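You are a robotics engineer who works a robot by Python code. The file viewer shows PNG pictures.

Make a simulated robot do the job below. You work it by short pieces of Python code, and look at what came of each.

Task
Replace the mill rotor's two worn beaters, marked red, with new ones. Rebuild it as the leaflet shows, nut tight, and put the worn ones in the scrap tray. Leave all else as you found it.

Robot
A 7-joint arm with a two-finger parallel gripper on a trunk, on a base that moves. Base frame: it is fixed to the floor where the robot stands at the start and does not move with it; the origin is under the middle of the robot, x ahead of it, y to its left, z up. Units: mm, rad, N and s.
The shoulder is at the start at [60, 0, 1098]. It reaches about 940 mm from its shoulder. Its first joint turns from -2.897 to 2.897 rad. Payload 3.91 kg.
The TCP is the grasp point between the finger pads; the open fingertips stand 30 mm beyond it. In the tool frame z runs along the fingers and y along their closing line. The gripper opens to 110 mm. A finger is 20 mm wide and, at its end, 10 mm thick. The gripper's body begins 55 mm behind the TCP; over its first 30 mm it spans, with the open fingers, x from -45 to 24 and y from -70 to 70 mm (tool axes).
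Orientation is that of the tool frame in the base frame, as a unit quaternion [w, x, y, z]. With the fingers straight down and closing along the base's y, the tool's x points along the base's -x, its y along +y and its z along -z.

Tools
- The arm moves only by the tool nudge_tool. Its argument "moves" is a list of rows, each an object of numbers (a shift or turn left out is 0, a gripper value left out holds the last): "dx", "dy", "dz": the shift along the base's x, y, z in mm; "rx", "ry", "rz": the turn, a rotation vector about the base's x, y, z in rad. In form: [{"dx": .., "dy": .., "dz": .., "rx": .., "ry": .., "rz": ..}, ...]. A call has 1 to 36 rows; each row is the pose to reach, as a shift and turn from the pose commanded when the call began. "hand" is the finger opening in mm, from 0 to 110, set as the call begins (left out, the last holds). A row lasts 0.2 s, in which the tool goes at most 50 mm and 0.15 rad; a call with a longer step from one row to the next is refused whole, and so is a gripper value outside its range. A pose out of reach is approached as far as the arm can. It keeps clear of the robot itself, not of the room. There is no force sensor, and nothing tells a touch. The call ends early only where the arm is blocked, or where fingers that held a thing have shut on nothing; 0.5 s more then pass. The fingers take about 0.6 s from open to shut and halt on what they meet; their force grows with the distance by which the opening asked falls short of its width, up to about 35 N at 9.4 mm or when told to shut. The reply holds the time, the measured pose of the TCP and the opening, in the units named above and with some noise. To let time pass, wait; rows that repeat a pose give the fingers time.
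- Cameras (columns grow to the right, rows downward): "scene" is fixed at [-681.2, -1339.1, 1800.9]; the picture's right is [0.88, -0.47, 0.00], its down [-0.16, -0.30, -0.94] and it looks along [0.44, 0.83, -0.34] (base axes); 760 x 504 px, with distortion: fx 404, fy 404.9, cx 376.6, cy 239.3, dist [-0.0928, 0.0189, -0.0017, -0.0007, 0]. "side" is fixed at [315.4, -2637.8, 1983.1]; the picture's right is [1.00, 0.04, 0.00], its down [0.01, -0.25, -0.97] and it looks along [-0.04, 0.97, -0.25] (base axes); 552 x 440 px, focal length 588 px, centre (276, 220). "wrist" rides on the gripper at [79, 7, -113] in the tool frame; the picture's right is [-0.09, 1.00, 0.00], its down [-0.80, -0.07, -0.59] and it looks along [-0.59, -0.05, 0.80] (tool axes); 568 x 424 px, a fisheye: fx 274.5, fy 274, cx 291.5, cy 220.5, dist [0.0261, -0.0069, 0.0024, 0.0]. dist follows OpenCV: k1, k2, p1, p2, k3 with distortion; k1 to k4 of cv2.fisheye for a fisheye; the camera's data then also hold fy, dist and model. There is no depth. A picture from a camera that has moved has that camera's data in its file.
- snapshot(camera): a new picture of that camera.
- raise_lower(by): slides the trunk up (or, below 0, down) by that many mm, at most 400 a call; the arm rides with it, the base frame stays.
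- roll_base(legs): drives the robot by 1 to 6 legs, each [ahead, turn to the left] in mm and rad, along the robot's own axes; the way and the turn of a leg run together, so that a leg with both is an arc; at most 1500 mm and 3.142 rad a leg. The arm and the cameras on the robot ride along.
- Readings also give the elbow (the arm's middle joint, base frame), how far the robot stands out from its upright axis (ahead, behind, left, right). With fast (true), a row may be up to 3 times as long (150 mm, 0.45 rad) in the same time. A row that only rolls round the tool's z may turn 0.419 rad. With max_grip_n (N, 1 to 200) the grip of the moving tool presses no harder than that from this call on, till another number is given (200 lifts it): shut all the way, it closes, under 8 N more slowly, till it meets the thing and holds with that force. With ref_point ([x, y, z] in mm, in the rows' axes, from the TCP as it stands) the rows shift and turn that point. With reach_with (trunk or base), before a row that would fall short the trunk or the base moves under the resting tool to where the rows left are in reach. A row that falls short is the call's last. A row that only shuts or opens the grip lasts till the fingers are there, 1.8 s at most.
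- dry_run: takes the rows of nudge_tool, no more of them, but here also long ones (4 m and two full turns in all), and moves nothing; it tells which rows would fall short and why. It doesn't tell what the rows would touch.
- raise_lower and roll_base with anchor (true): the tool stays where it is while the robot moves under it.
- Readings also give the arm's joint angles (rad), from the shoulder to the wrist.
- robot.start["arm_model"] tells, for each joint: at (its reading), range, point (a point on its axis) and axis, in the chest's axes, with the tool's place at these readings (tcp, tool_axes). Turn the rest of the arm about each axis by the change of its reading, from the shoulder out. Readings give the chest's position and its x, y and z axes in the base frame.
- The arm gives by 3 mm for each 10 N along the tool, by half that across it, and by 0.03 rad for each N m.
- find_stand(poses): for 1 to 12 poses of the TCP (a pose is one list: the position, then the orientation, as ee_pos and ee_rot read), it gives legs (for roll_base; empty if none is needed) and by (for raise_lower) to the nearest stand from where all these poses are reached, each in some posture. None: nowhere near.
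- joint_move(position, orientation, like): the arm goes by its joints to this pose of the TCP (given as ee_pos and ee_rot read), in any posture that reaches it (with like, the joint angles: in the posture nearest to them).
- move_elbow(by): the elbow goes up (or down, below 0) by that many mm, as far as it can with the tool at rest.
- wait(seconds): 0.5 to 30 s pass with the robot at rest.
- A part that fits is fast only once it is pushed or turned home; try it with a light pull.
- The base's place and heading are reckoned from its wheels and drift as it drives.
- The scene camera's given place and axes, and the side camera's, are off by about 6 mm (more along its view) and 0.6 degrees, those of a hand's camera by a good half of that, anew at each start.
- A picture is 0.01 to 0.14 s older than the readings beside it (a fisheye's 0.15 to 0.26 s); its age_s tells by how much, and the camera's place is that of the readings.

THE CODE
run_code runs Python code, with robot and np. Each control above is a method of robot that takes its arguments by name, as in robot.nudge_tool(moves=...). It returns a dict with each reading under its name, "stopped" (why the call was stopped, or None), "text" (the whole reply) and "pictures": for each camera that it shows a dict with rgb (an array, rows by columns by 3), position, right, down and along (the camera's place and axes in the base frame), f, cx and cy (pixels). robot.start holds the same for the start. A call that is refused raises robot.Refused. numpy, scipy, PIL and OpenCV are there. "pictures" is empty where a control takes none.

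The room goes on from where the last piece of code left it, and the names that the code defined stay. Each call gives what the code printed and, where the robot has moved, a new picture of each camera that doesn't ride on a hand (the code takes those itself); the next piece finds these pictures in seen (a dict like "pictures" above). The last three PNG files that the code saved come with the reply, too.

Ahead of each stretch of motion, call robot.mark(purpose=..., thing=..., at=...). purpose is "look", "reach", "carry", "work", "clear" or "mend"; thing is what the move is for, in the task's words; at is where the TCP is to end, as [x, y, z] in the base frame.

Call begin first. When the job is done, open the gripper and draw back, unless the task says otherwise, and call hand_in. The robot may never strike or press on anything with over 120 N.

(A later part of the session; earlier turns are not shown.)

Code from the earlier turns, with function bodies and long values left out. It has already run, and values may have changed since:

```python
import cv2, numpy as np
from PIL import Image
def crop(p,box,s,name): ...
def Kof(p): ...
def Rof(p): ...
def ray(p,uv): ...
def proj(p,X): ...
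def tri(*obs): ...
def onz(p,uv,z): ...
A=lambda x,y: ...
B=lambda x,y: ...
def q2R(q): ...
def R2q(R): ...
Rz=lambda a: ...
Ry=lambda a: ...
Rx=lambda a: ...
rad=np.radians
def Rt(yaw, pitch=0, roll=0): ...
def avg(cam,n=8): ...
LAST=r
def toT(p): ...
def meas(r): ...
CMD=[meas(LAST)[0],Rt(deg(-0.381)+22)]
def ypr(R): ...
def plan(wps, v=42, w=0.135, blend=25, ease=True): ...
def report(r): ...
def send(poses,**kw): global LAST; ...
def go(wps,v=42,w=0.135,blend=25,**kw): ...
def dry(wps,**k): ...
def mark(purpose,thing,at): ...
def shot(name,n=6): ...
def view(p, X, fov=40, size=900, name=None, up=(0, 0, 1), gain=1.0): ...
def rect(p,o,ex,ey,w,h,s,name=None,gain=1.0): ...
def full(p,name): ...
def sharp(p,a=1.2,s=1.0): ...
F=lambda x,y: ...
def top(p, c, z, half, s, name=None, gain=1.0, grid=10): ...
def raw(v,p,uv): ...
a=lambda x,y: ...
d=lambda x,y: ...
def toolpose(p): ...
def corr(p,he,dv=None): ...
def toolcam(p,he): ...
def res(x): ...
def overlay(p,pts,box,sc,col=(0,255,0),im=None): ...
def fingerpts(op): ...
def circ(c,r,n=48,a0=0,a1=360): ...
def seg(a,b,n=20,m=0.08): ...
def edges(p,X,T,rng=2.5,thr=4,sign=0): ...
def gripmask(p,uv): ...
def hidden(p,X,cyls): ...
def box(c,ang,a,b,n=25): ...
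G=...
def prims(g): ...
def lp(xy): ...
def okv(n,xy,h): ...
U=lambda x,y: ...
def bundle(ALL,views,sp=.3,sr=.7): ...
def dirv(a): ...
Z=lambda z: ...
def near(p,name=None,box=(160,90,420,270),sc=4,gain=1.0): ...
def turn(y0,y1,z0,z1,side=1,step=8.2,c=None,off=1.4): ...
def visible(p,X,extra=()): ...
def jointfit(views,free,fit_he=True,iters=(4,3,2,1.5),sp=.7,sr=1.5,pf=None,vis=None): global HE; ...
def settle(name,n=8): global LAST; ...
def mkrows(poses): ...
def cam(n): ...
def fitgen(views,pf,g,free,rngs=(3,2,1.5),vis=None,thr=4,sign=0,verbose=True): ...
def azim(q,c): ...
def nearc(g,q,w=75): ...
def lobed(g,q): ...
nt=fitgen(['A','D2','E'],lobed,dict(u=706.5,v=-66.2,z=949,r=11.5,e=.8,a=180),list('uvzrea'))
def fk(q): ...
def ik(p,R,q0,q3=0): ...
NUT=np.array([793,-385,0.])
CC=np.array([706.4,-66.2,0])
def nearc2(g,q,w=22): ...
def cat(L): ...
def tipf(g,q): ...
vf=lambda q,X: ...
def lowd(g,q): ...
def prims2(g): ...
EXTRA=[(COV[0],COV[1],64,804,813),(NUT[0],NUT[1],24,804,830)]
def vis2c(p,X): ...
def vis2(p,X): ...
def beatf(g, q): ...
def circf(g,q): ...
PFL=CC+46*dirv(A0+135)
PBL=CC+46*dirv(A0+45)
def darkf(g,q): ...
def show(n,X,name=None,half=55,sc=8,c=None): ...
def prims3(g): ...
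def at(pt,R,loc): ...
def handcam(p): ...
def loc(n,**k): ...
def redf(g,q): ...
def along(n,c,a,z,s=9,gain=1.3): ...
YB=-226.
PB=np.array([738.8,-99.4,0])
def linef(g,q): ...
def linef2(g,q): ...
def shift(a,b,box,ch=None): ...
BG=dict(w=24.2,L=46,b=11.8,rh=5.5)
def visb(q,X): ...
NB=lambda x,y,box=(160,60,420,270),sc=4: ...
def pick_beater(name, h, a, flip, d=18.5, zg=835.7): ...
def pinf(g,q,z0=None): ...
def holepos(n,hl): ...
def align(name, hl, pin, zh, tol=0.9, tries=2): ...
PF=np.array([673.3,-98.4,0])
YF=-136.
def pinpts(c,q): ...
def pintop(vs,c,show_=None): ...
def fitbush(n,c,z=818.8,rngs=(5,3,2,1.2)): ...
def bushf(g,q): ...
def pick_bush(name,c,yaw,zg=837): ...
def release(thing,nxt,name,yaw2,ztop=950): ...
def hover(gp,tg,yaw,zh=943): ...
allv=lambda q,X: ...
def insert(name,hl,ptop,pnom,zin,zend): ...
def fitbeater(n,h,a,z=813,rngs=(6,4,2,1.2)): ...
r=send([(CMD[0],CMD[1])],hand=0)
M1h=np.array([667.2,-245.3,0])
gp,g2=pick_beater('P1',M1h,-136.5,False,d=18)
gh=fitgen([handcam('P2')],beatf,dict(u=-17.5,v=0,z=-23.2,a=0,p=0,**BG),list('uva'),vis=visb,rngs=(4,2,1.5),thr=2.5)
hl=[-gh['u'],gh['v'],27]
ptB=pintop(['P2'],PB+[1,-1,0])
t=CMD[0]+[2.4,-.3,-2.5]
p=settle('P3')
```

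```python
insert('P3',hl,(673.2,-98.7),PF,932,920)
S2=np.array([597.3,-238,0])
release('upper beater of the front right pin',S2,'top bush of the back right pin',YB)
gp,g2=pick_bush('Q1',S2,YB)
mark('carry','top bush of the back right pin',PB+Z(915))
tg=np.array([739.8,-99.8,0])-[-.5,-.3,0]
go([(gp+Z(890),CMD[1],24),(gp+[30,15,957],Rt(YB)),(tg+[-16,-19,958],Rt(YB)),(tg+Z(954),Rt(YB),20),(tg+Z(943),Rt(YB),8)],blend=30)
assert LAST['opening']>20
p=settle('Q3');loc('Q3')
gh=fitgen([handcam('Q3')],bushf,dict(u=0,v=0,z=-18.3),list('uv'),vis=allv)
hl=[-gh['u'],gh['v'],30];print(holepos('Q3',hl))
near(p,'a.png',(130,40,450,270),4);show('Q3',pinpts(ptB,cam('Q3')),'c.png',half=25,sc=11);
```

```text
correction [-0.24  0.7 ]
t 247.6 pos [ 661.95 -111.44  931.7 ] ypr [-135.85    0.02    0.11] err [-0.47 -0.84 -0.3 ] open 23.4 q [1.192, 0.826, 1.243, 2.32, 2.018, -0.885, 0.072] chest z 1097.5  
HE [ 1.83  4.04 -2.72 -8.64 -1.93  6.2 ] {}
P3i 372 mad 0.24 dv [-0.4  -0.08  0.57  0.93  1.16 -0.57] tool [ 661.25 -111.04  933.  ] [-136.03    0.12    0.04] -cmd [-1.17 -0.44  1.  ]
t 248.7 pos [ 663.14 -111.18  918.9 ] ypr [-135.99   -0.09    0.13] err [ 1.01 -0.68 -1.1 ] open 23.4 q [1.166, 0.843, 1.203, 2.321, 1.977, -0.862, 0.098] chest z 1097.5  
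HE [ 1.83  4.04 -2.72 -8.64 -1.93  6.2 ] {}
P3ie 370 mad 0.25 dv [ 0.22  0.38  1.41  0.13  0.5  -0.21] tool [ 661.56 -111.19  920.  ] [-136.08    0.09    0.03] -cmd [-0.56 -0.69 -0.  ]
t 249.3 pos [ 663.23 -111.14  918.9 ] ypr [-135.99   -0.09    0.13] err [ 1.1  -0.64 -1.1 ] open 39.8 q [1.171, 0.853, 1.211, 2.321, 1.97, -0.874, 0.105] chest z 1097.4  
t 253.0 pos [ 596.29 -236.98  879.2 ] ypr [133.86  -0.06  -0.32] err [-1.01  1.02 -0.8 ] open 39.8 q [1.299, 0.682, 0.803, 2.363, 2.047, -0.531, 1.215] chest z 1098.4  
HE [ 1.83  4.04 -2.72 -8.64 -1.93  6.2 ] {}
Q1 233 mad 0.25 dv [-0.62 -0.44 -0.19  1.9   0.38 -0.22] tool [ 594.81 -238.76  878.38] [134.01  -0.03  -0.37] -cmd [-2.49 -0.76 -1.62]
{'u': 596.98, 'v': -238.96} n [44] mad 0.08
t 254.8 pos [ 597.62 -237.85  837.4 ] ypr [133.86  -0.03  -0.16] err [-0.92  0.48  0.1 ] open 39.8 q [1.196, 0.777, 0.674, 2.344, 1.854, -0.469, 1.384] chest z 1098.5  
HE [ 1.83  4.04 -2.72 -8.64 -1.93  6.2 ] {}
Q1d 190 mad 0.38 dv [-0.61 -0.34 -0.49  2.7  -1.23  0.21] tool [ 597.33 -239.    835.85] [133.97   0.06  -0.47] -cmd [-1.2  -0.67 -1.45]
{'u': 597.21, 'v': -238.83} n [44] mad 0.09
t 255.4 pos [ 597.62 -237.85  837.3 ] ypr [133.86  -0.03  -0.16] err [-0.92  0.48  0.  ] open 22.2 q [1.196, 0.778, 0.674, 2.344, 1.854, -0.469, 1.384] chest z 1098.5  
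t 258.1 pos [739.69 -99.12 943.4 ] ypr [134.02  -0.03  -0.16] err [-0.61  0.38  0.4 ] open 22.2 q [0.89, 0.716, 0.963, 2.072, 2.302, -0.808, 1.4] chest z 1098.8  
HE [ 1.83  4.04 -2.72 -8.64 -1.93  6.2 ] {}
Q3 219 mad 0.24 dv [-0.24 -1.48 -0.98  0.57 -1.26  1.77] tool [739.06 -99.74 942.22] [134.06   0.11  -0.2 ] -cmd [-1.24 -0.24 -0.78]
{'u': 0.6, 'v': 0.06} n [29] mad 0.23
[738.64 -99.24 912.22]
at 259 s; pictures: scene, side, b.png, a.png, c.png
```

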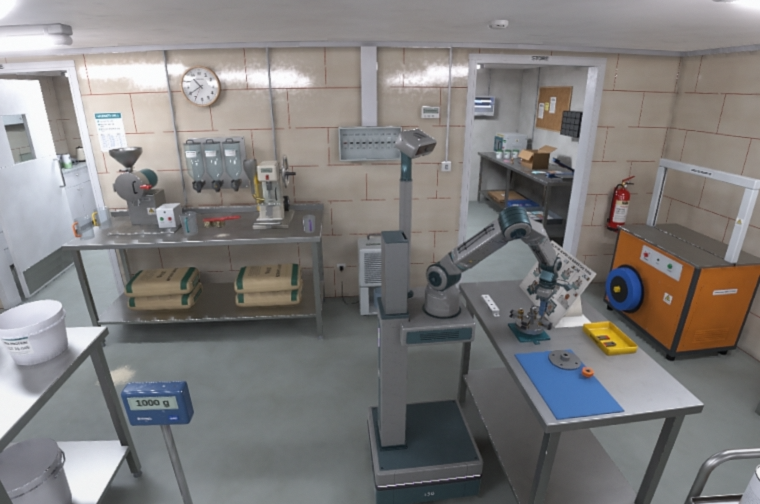

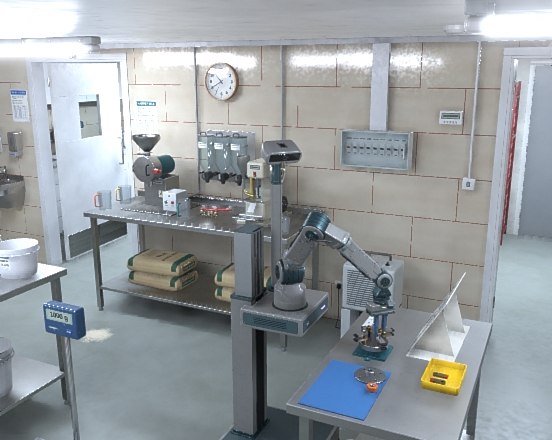

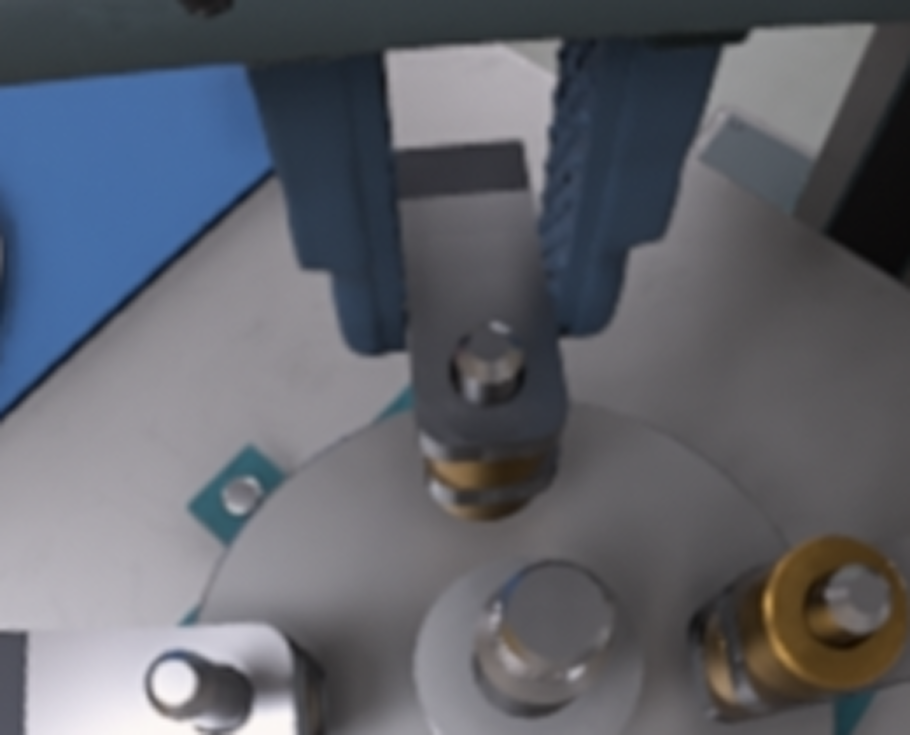

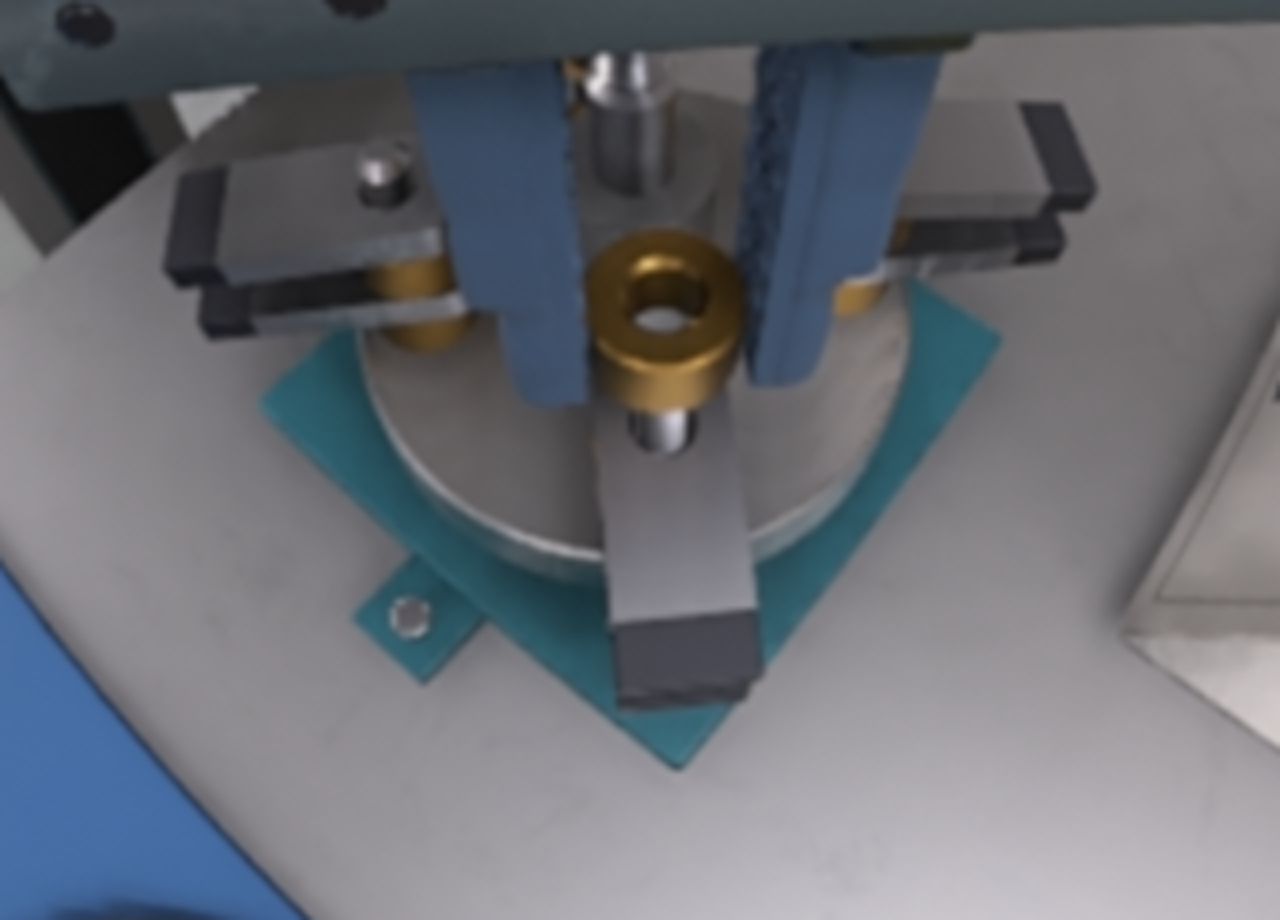

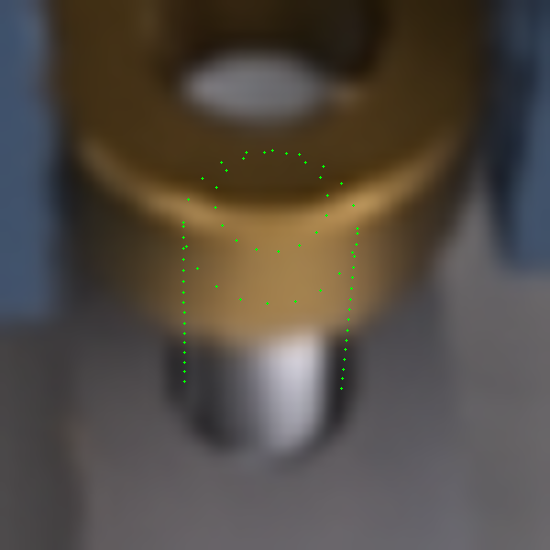

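```python
insert('Q3',hl,(740.1,-100.0),PB,932.5,915)
t=CMD[0]*[1,1,0]
mark('clear','top bush of the back right pin',t+Z(950))
send([(CMD[0],CMD[1])],hand=54)
KC=np.array([756,-287.1,0])
mark('reach','cover disc',KC+Z(846))
go([(t+Z(950),Rt(YB),24),(t+[-4,-14,962],Rt(-220),24)],blend=12)
p=settle('R1');loc('R1');near(p,'a.png',(110,30,470,280),3.8)
crop(avg('side',12),(345,310,405,370),13,'b.png')
Image.fromarray(np.hstack([show(n,pinpts(c,cam(n)),half=18,sc=10,c=c+Z(903)) for n,c in(('Q3',PF),('R1',PB),('W',PBL),('P3',PFL))])).save('c.png')
```

```text
correction [ 1.07 -0.58]
t 259.9 pos [ 740.92 -100.03  933.1 ] ypr [134.02   0.16  -0.03] err [-0.45  0.05  0.6 ] open 22.2 q [0.871, 0.733, 0.941, 2.068, 2.281, -0.792, 1.414] chest z 1098.8  
HE [ 1.83  4.04 -2.72 -8.64 -1.93  6.2 ] {}
Q3i 220 mad 0.14 dv [ 0.09  0.29  1.86  0.09 -1.11  1.4 ] tool [740.34 -99.78 933.58] [134.06  -0.02  -0.04] -cmd [-1.03  0.3   1.08]
t 260.9 pos [740.27 -98.68 914.2 ] ypr [134.02   0.16  -0.03] err [-0.44  1.41 -0.8 ] open 22.2 q [0.841, 0.761, 0.897, 2.075, 2.241, -0.757, 1.443] chest z 1098.9  
HE [ 1.83  4.04 -2.72 -8.64 -1.93  6.2 ] {}
Q3ie 213 mad 0.25 dv [-1.47  0.25  0.38  0.52  0.01 -0.33] tool [739.99 -99.8  915.07] [134.08   0.15  -0.15] -cmd [-0.72  0.28  0.07]
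t 261.5 pos [740.4  -98.73 914.2 ] ypr [134.02   0.16  -0.03] err [-0.31  1.36 -0.8 ] open 54.1 q [0.841, 0.761, 0.897, 2.075, 2.241, -0.757, 1.443] chest z 1098.8  
t 262.8 pos [ 735.96 -113.36  960.3 ] ypr [139.99  -0.1   -0.06] err [-0.75  0.73 -1.7 ] open 54.1 q [0.962, 0.691, 1.018, 2.07, 2.33, -0.845, 1.246] chest z 1098.8  
HE [ 1.83  4.04 -2.72 -8.64 -1.93  6.2 ] {}
R1 244 mad 0.14 dv [ 0.51 -0.01 -1.64  1.4  -2.27  2.44] tool [ 734.94 -113.99  960.26] [139.83  -0.04  -0.12] -cmd [-1.76  0.09 -1.74]
at 263 s; pictures: scene, side, a.png, b.png, c.png
```

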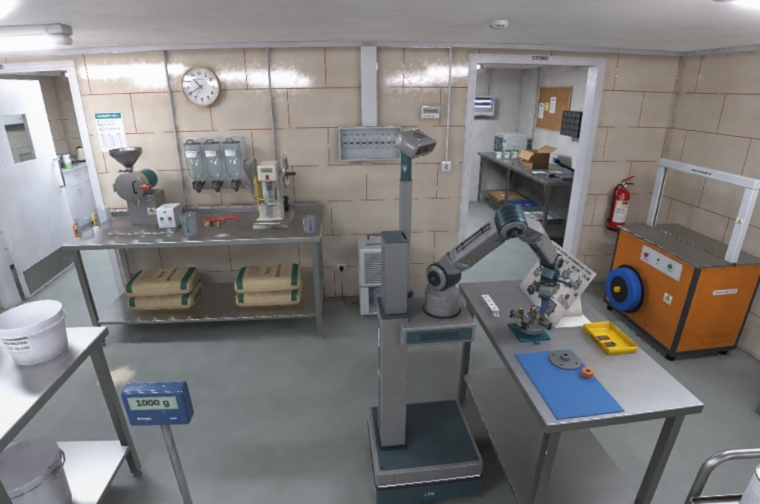

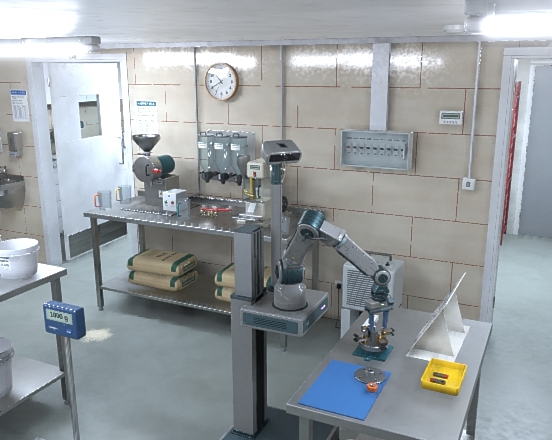

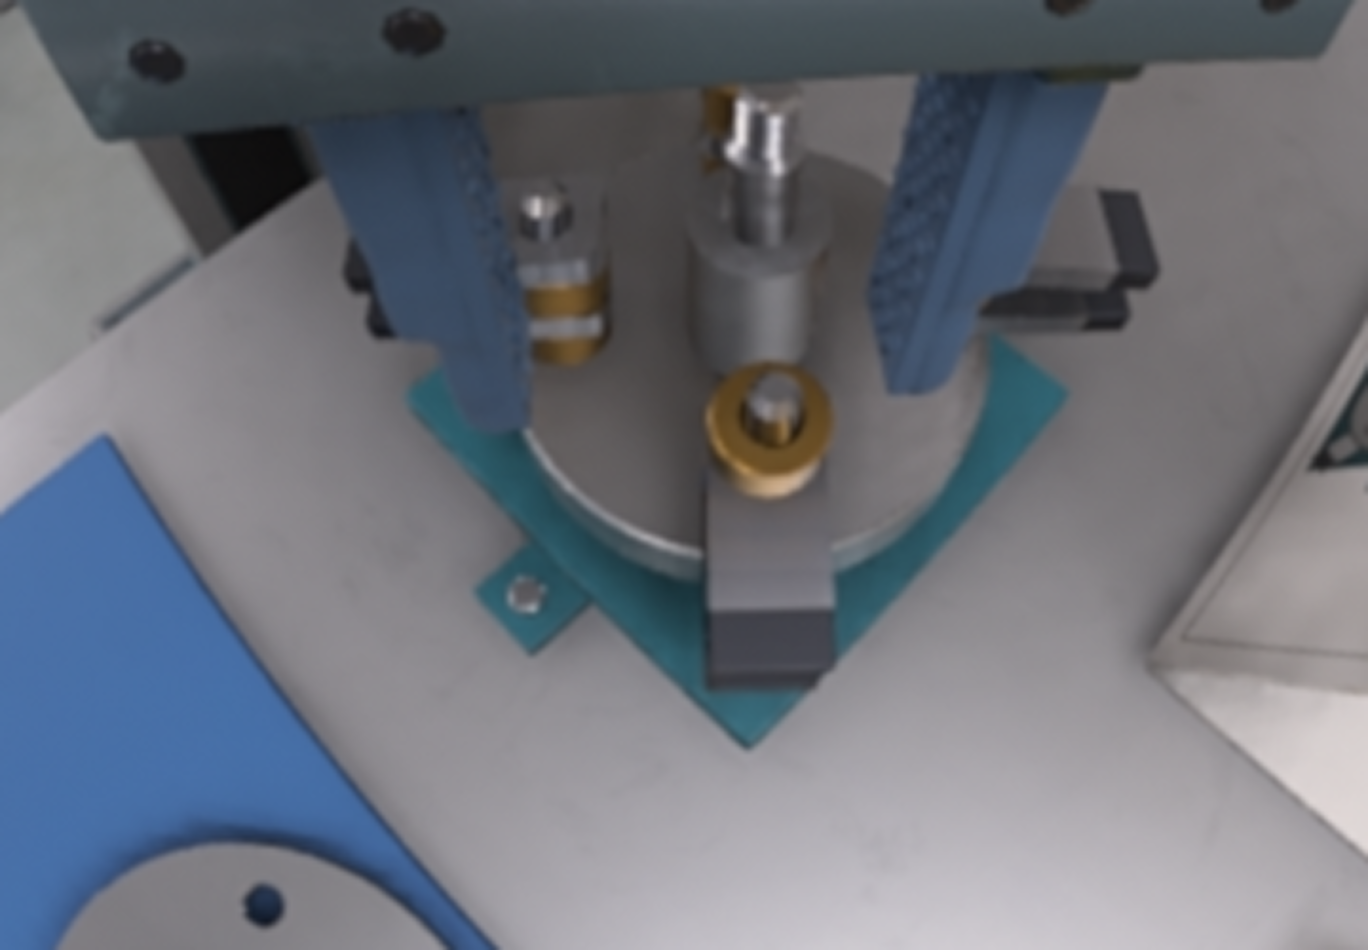

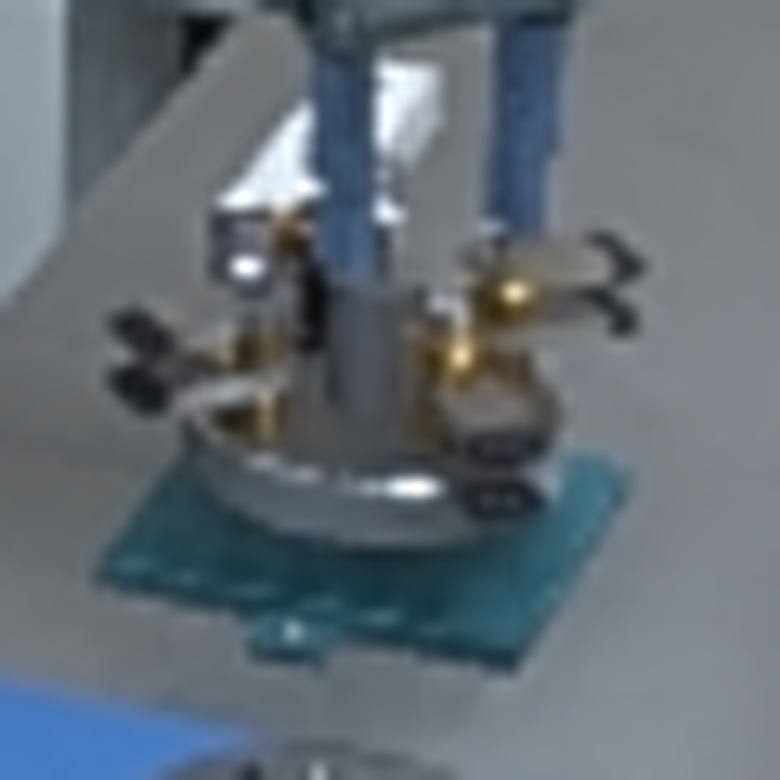

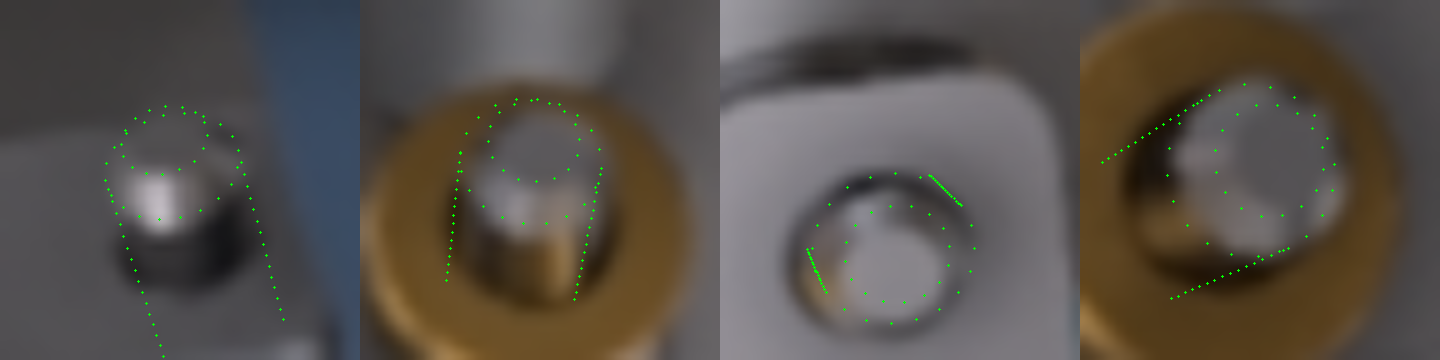

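```python
go([(KC+[0,16,915],Rt(-181)),(KC+Z(888),Rt(-180.7),25)],blend=18)
p=settle('R2');loc('R2')
def covf(g,q):
    R=Rz(rad(g['a']));c=np.array([g['u'],g['v'],g['z']]);Rr=Ry(rad(g.get('p',0)))@Rx(rad(g.get('o',0)))
    L=[circ((0,0,0),G['Rc'],90)]+[circ(R@(G['Rp']*dirv(45+90*k)),G['rh'],20) for k in range(4)]
    X,T=cat(L);return c+X@Rr.T,T@Rr.T
g=fitgen(['R2'],covf,dict(u=KC[0],v=KC[1],z=812.6,a=-1.7),list('uva'))
show('R2',covf(g,None)[0],'a.png',half=110,sc=4)
assert np.hypot(g['u']-KC[0],g['v']-KC[1])<2
b=.5*(cam('R2')['tool'][0]-CMD[0])+.5*np.array([-1,-.5,0]);b[2]=-.7
r=go([(KC+Z(860)-b,Rt(-180.7),20),(KC+Z(846)-b,Rt(-180.7),9)])
p=shot('R3');loc('R3');near(p,'b.png',(110,20,470,280),3)
g=fitgen(['R3'],covf,g,list('uva'))
```

```text
t 265.5 pos [ 754.68 -286.24  887.2 ] ypr [179.63  -0.09  -0.13] err [-1.32  0.86 -0.8 ] open 54.1 q [1.189, 1.012, 0.984, 1.819, 2.087, -0.942, 0.297] chest z 1098.0  
HE [ 1.83  4.04 -2.72 -8.64 -1.93  6.2 ] {}
R2 328 mad 0.26 dv [-0.66 -0.19  0.54 -2.7   0.16 -0.06] tool [ 754.63 -286.79  887.13] [179.54  -0.17  -0.09] -cmd [-1.37  0.31 -0.87]
{'u': 755.89, 'v': -287.18, 'a': -0.93} n [119] mad 0.32
t 267.2 pos [ 757.17 -287.6   846.1 ] ypr [179.63  -0.2   -0.16] err [-0.01 -0.59 -0.6 ] open 54.1 q [1.159, 1.086, 0.932, 1.801, 2.012, -0.899, 0.335] chest z 1098.2  
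HE [ 1.83  4.04 -2.72 -8.64 -1.93  6.2 ] {}
R3 253 mad 0.27 dv [ 0.3  -1.51  2.29 -2.37  0.51 -0.43] tool [ 756.1  -288.62  848.19] [179.56  -0.07  -0.18] -cmd [-1.08 -1.61  1.49]
{'u': 756.18, 'v': -287.16, 'a': -1.34} n [99] mad 0.39
at 267 s; pictures: scene, side, a.png, b.png
```

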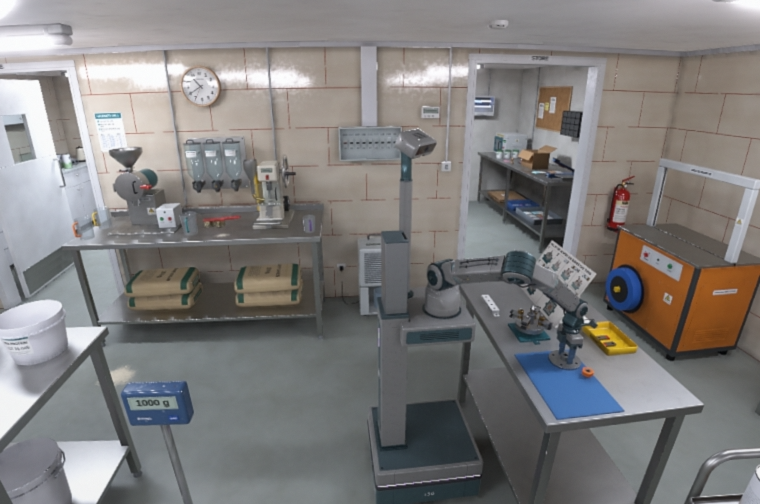

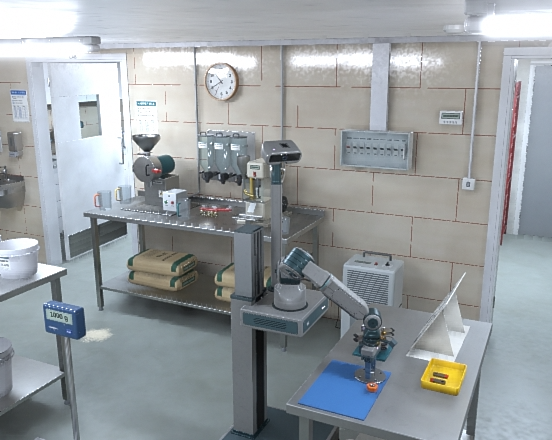

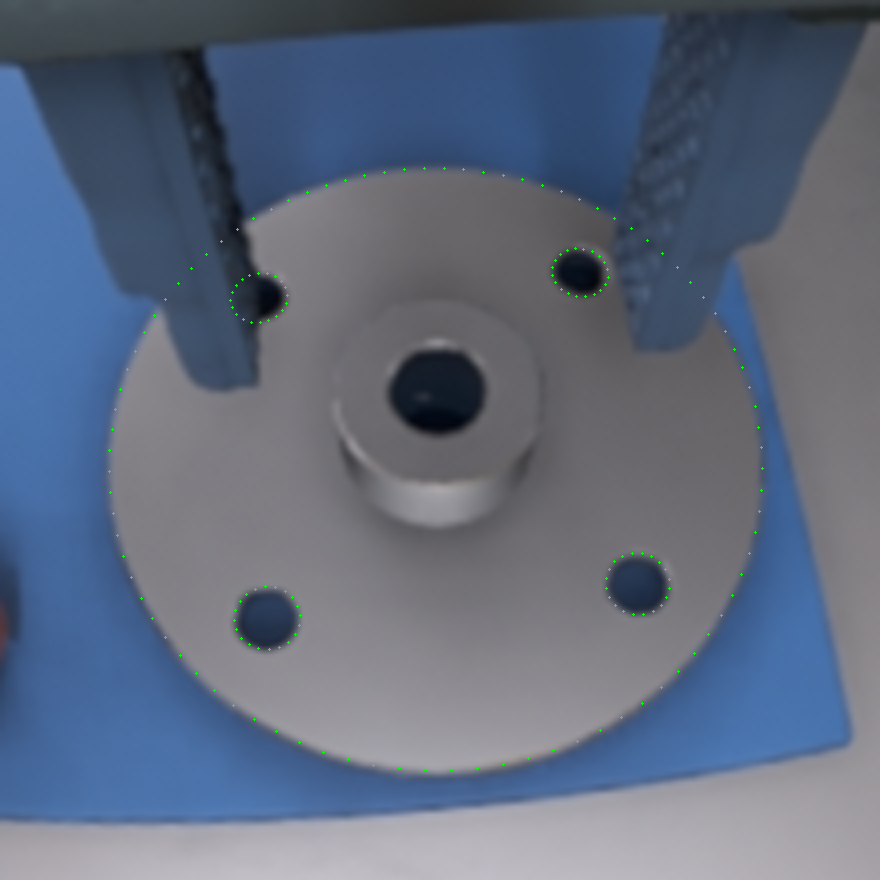

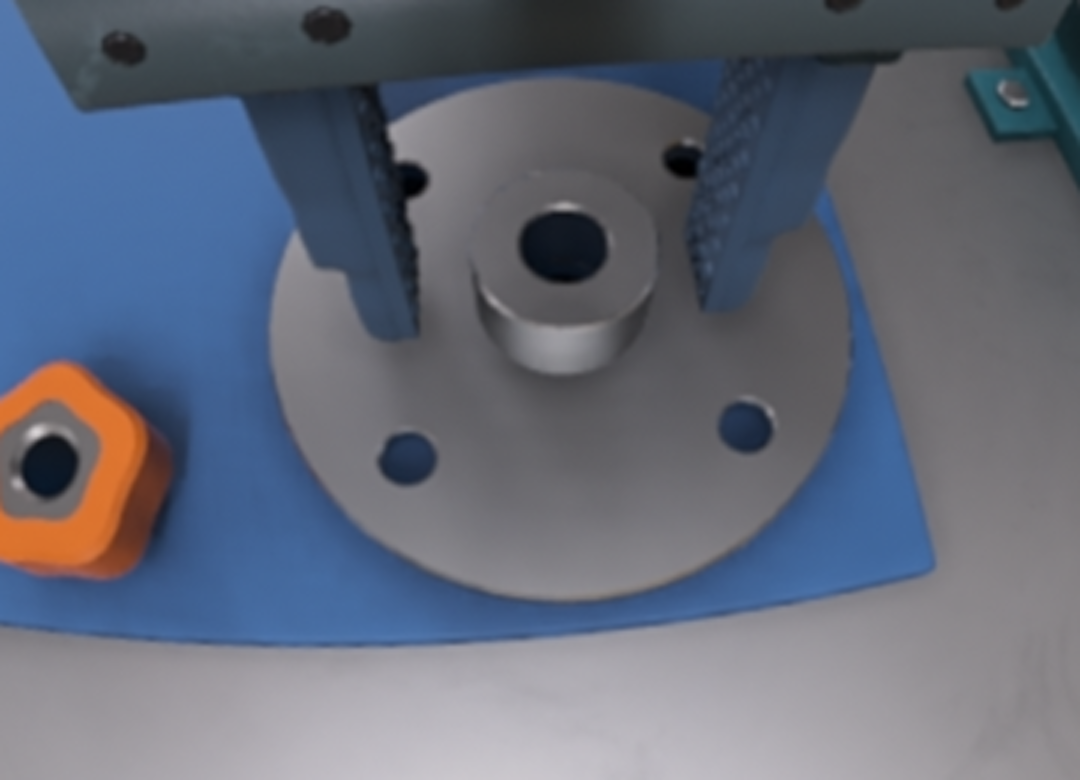

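```python
r=send([(CMD[0]+[0,1.1,-.5],CMD[1])],hand=0);assert 33<r['opening']<38
mark('carry','cover disc',CC+Z(939))
tg=CC+[1.1,.3,0]
go([(KC+Z(905),Rt(-180.5),24),([745,-235,1002],Rt(-180.2),36),(tg+Z(1003),Rt(-180),32),(tg+Z(987),Rt(-180),8)],blend=30)
p=settle('R4')
EXTRA[:]=[(NUT[0],NUT[1],24,804,830)]
def loc2(n,zc):
    v=lambda q,X:vis2(q,X)&~hidden(q,X,[(CC[0],CC[1],65,zc-9,zc),(CC[0],CC[1],20,zc,zc+21)])
    jointfit([n],[],fit_he=False,pf=prims2,vis=v);return cam(n)
def covnow(n):
    gh=fitgen([handcam(n)],covf,dict(u=0,v=0,z=-34,a=-1),list('uvza'),rngs=(4,2,1.5))
    t,R=cam(n)['tool'];c=t+R@np.array([-gh['u'],gh['v'],-gh['z']]);a=(gh['a']+ypr(R)[0]+45)%90-45
    print(n,'cover centre',c,'angle',round(a,2));return c,a,gh
loc2('T',904.5);covnow('T');loc2('U',967);covnow('U');loc2('R4',953);c,a,gh=covnow('R4')
near(p,'a.png',(110,20,470,280),3);show(handcam('R4'),covf(gh,None)[0],'b.png',half=110,sc=4);crop(avg('side'),(345,295,405,370),12,'c.png')
```

```text
t 268.0 pos [ 755.72 -286.68  846.3 ] ypr [179.4   -0.22  -0.04] err [-1.47 -0.77  0.1 ] open 35.5 q [1.157, 1.084, 0.932, 1.803, 2.012, -0.897, 0.34] chest z 1098.2  
t 271.2 pos [707.08 -64.31 985.9 ] ypr [179.85  -0.09  -0.13] err [-0.42  1.59 -1.1 ] open 35.5 q [1.026, 0.684, 1.229, 2.166, 2.29, -0.913, 0.728] chest z 1098.6  
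HE [ 1.83  4.04 -2.72 -8.64 -1.93  6.2 ] {}
T 123 mad 0.11 dv [-0.05  1.24 -1.08  1.84 -0.67  2.34] tool [705.63 -66.55 937.68] [-179.95   -0.     -0.22] -cmd [-1.27 -0.85 -1.32]
{'u': -0.95, 'v': 0.2, 'z': -33.45, 'a': -0.95} n [88] mad 0.23
T cover centre [706.58 -66.63 904.23] angle -0.91
HE [ 1.83  4.04 -2.72 -8.64 -1.93  6.2 ] {}
U 149 mad 0.12 dv [-0.55 -0.2  -0.29  0.54 -0.04  2.17] tool [ 705.38  -65.93 1000.04] [-179.96    0.09   -0.13] -cmd [-1.52 -0.23 -0.96]
{'u': -0.8, 'v': 0.39, 'z': -34.12, 'a': -0.56} n [84] mad 0.29
U cover centre [706.12 -66.23 965.92] angle -0.52
HE [ 1.83  4.04 -2.72 -8.64 -1.93  6.2 ] {}
R4 149 mad 0.12 dv [-0.24  0.79 -0.42  1.09 -0.23  1.83] tool [706.45 -65.57 985.92] [179.94  -0.06  -0.12] -cmd [-1.05  0.33 -1.08]
{'u': -0.1, 'v': 0.24, 'z': -32.26, 'a': 0.1} n [87] mad 0.24
R4 cover centre [706.58 -65.75 953.65] angle 0.03
at 272 s; pictures: scene, side, a.png, b.png, c.png
```

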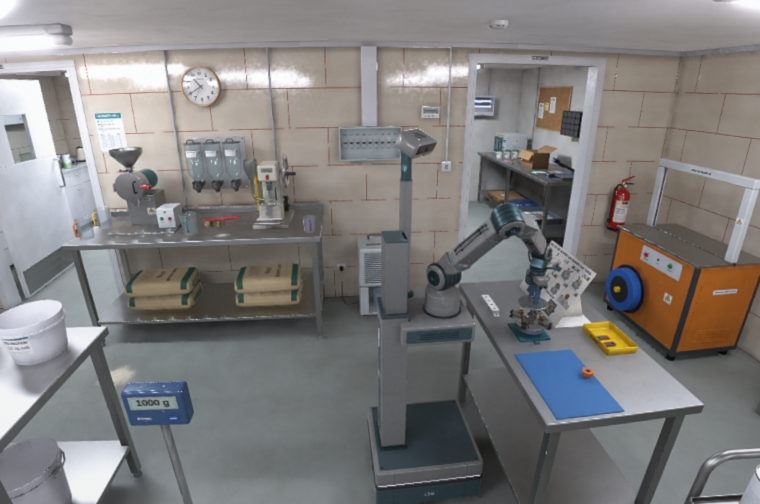

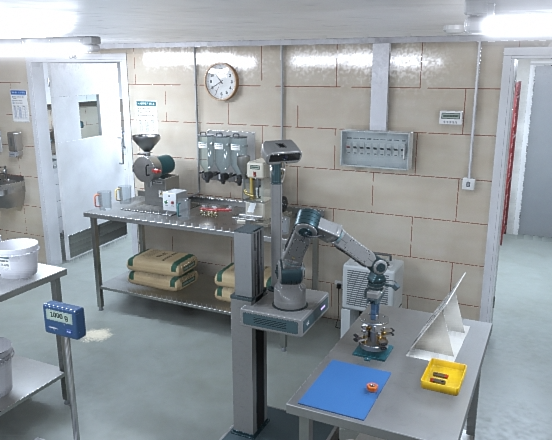

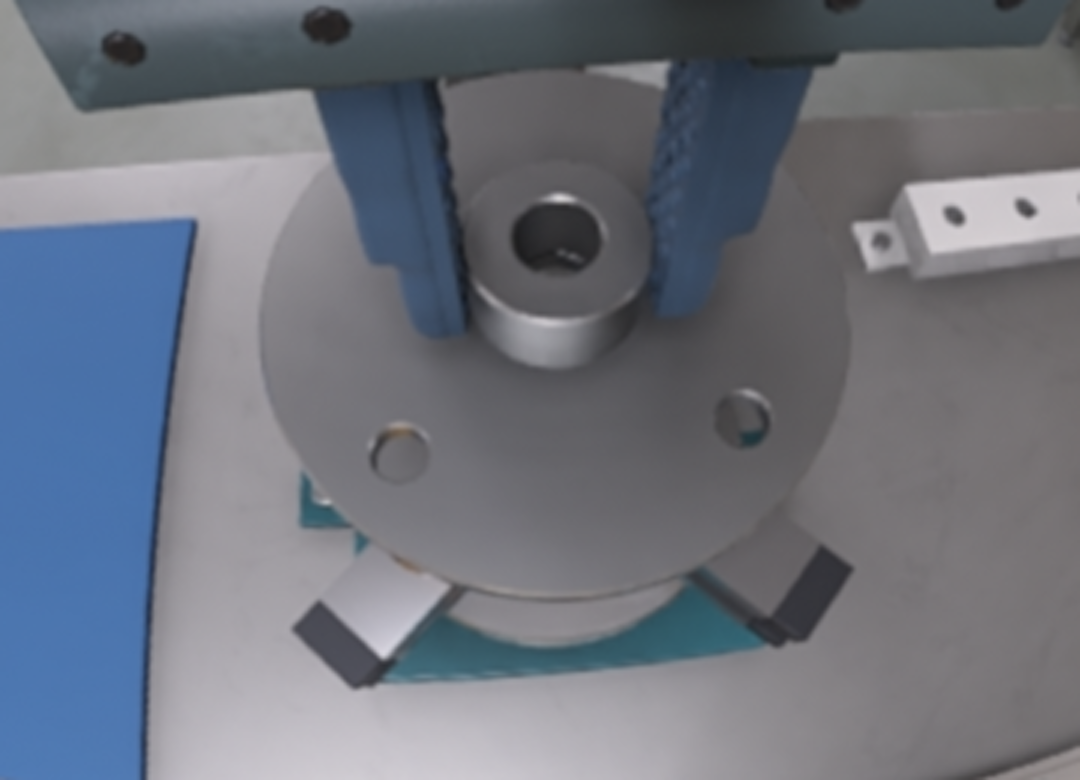

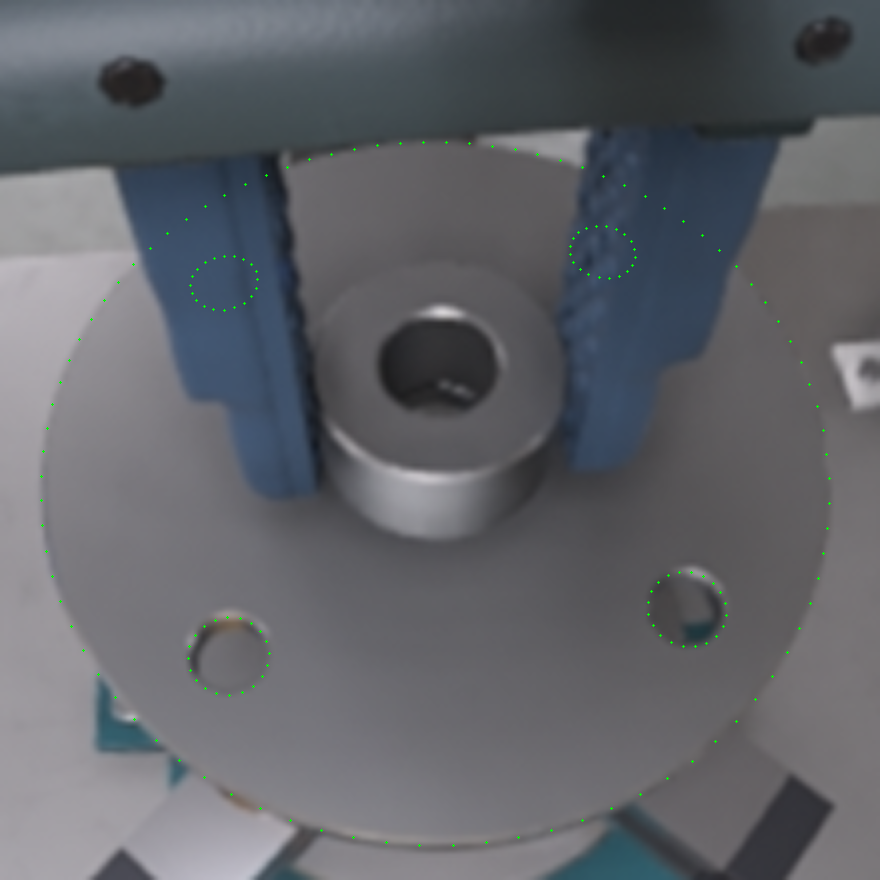

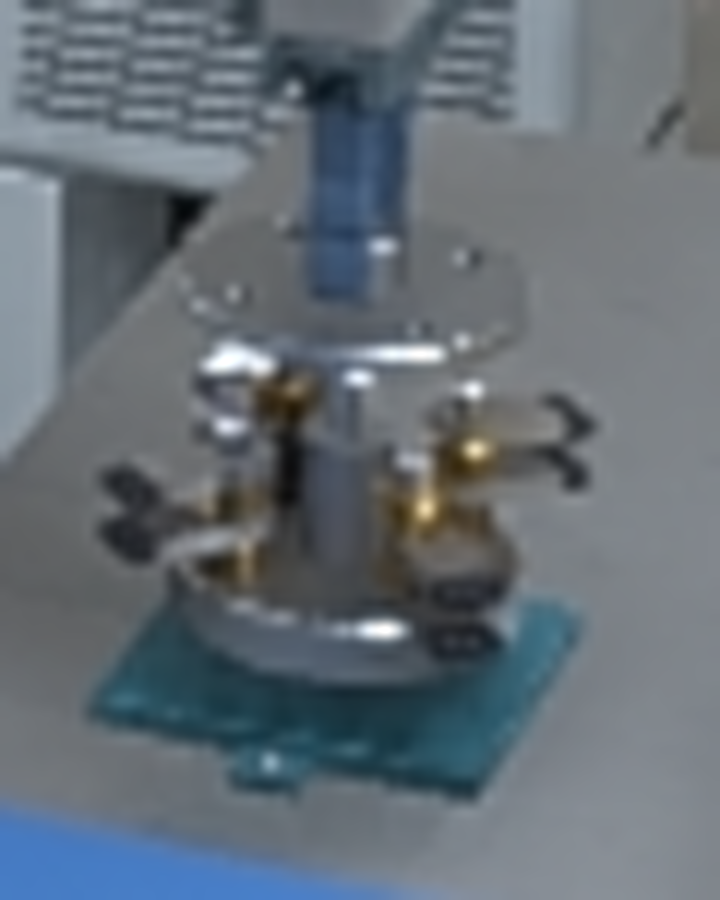

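```python
t=CMD[0]*[1,1,0]+[0,-.6,0];RY=Rt(-180.75)
r=send([(t+Z(z),RY) for z in(984,980,976,971,965,958,953,951)])
p=settle('R5');loc2('R5',918);c,a,gh=covnow('R5');near(p,'a.png',(110,20,470,280),3)
assert c[2]<920 and abs(a+.8)<.7
t[:2]+=np.clip(.7*(np.array([706.5,-66.3])-c[:2]),-1,1)
r=send([(t+Z(z),RY) for z in(948,945.5,943,940.5)])
print(toolpose(shot('tmp',1))[0])
if meas(r)[0][2]<942.5:
    r=send([(t+Z(z),RY) for z in(938,935.5)])
p=settle('R6');loc2('R6',905);c,a,gh=covnow('R6');near(p,'b.png',(110,20,470,280),3);crop(avg('side'),(345,295,405,370),12,'c.png')
```

```text
t 273.6 pos [706.57 -66.78 950.8 ] ypr [179.4    0.02  -0.11] err [-0.93 -0.28 -0.2 ] open 35.5 q [0.96, 0.733, 1.127, 2.185, 2.206, -0.843, 0.789] chest z 1098.6  
HE [ 1.83  4.04 -2.72 -8.64 -1.93  6.2 ] {}
R5 129 mad 0.11 dv [-0.58  0.2  -0.17  0.36 -0.1   1.73] tool [706.74 -66.94 949.52] [179.46   0.04  -0.3 ] -cmd [-0.76 -0.44 -1.48]
{'u': -0.05, 'v': 0.22, 'z': -32.12, 'a': 0.21} n [88] mad 0.36
R5 cover centre [706.78 -66.99 917.4 ] angle -0.33
t 275.2 pos [708.32 -65.53 939.8 ] ypr [179.4    0.02  -0.11] err [ 1.02  0.49 -0.7 ] open 35.5 q [0.937, 0.745, 1.098, 2.19, 2.178, -0.824, 0.812] chest z 1098.6  
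[705.61 -66.43 938.47]
t 275.8 pos [707.1  -66.24 936.7 ] ypr [179.4   -0.11  -0.02] err [-0.2  -0.22  1.2 ] open 35.6 q [0.932, 0.75, 1.089, 2.19, 2.169, -0.817, 0.819] chest z 1098.7  
HE [ 1.83  4.04 -2.72 -8.64 -1.93  6.2 ] {}
R6 123 mad 0.10 dv [-0.12 -0.85 -0.42  0.24 -1.26  2.09] tool [706.56 -66.79 936.52] [179.46  -0.13  -0.24] -cmd [-0.74 -0.78  1.02]
{'u': -0.03, 'v': 0.12, 'z': -31.7, 'a': 0.01} n [85] mad 0.15
R6 cover centre [706.67 -66.78 904.83] angle -0.53
at 276 s; pictures: scene, side, a.png, b.png, c.png
```

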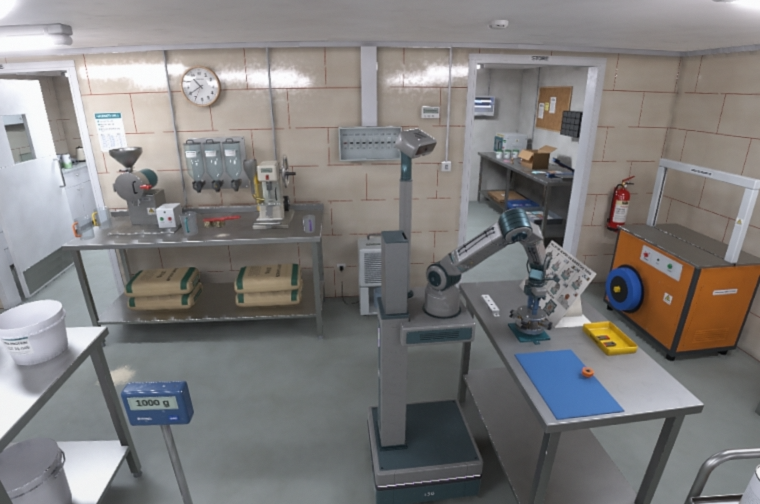

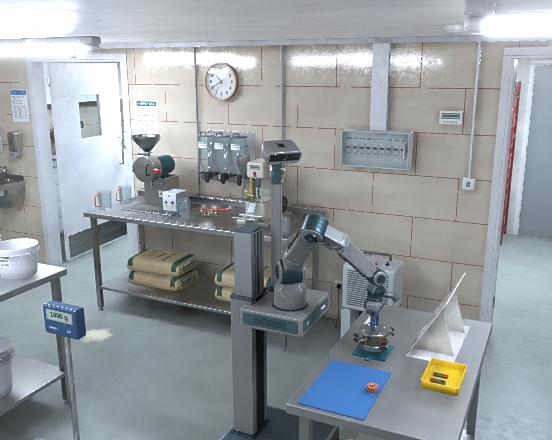

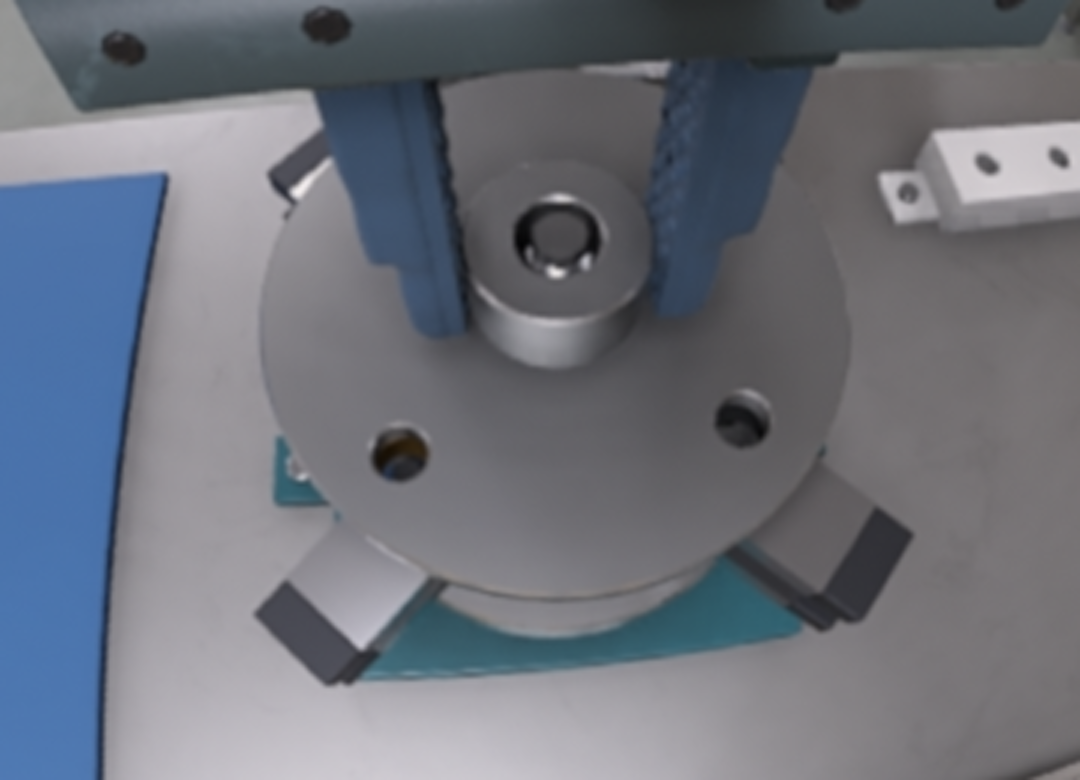

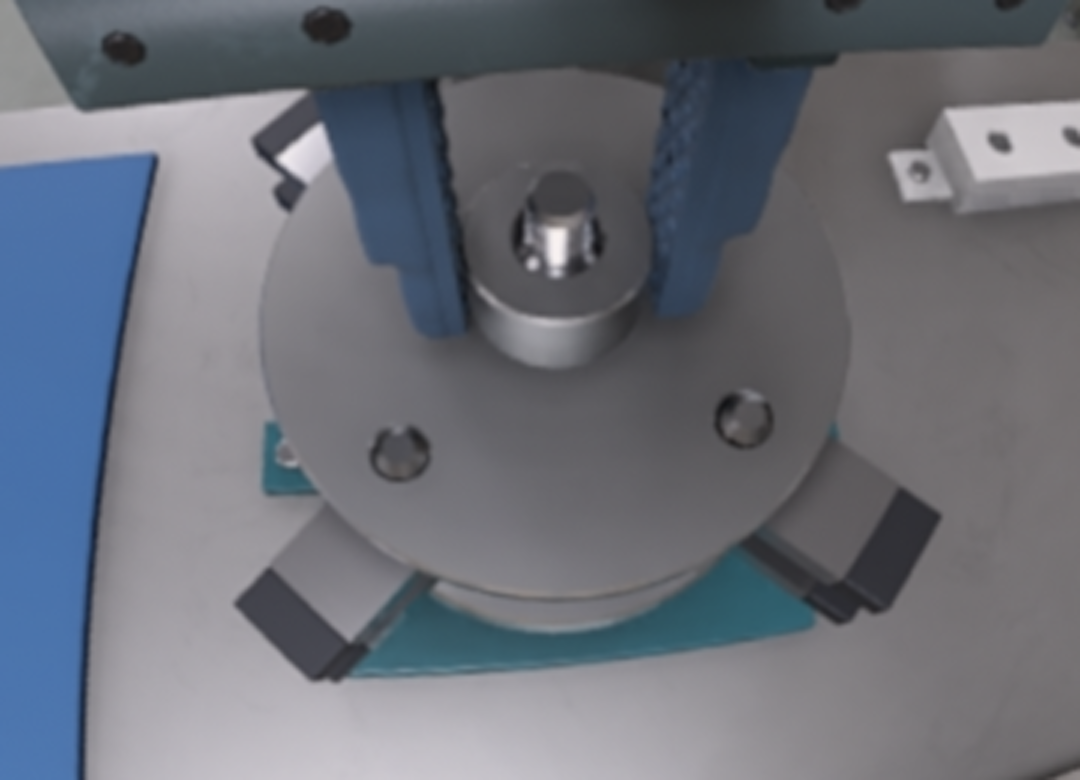

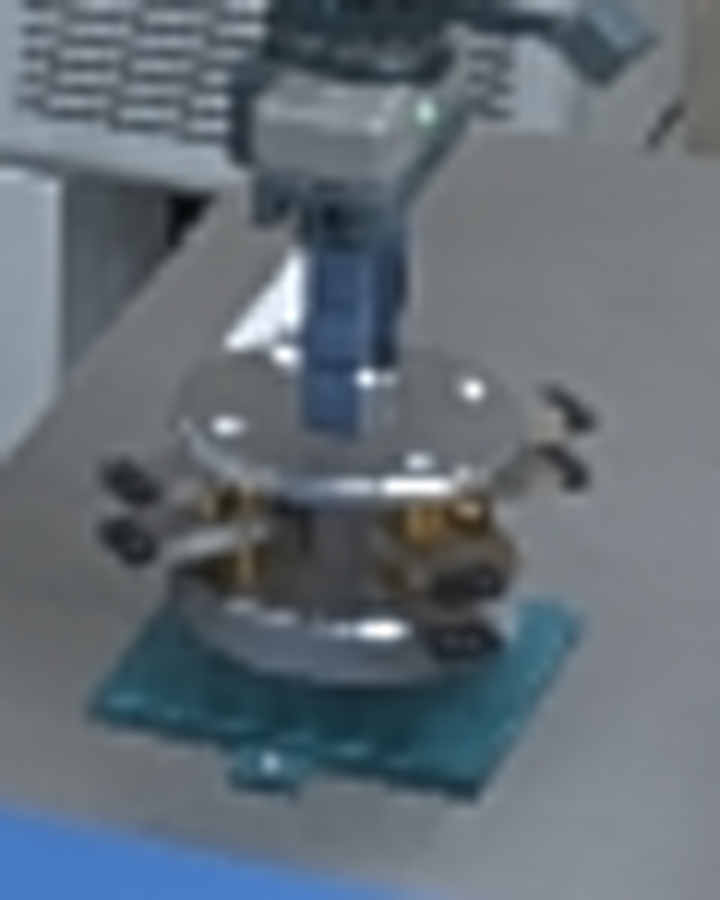

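```python
mark('work','cover disc',t+Z(936))
r=send([(t+Z(933.3),RY),(t+Z(933.3),RY),(t+Z(937),RY)])
mark('clear','cover disc',t+Z(990))
send([(CMD[0]+Z(.5),RY)],hand=58)
p=shot('R7');loc2('R7',905);covnow('R7');near(p,'a.png',(110,20,470,280),3)
gN=fitgen(['R'],lobed,{**nt,'u':793.5,'v':-386,'z':829.2,'a':180},list('uva'),rngs=(4,2,1.2))
NC=np.array([gN['u'],gN['v'],0])
mark('reach','nut',NC+Z(839))
go([(t+Z(988),RY,24),(t+[20,-90,990],Rt(-160)),(NC+[-4,16,912],Rt(-92)),(NC+Z(886),Rt(-90),25)],blend=18)
p=settle('U1');jointfit(['U1'],[],fit_he=False,pf=prims2,vis=vis2c)
gN=fitgen(['U1'],lobed,gN,list('uva'),rngs=(4,2,1.2))
show('U1',lobed(gN,None)[0],'b.png',half=90,sc=4);
```

```text
t 277.2 pos [707.05 -66.37 936.7 ] ypr [179.27  -0.09  -0.13] err [-0.26 -0.35 -0.3 ] open 35.5 q [0.935, 0.747, 1.089, 2.194, 2.169, -0.815, 0.817] chest z 1098.4  
t 277.7 pos [707.25 -66.61 936.7 ] ypr [179.27  -0.09  -0.13] err [-0.05 -0.59 -0.8 ] open 57.8 q [0.932, 0.749, 1.087, 2.192, 2.169, -0.815, 0.817] chest z 1098.7  
HE [ 1.83  4.04 -2.72 -8.64 -1.93  6.2 ] {}
R7 122 mad 0.12 dv [-0.11 -0.78 -0.57  0.44 -1.44  2.24] tool [706.71 -67.07 936.33] [179.48  -0.18  -0.29] -cmd [-0.59 -1.05 -1.17]
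{'u': 0.12, 'v': -0.01, 'z': -31.85, 'a': -0.08} n [96] mad 0.23
R7 cover centre [706.7  -66.89 904.48] angle -0.6
{'u': 792.92, 'v': -386.47, 'a': 179.86} n [60] mad 0.06
t 281.5 pos [ 793.17 -387.38  885.7 ] ypr [-90.02  -0.13  -0.19] err [ 0.25 -0.91 -0.3 ] open 57.8 q [1.26, 1.297, 1.204, 1.452, 1.906, -1.258, -1.482] chest z 1097.6  
HE [ 1.83  4.04 -2.72 -8.64 -1.93  6.2 ] {}
U1 50 mad 0.12 dv [-1.54  0.02 -0.88 -0.62 -0.05 -0.64] tool [ 792.69 -388.91  885.14] [-90.02  -0.19  -0.18] -cmd [-0.23 -2.44 -0.86]
{'u': 793.0, 'v': -387.3, 'a': 180.17} n [60] mad 0.09
at 282 s; pictures: scene, side, a.png, b.png
```

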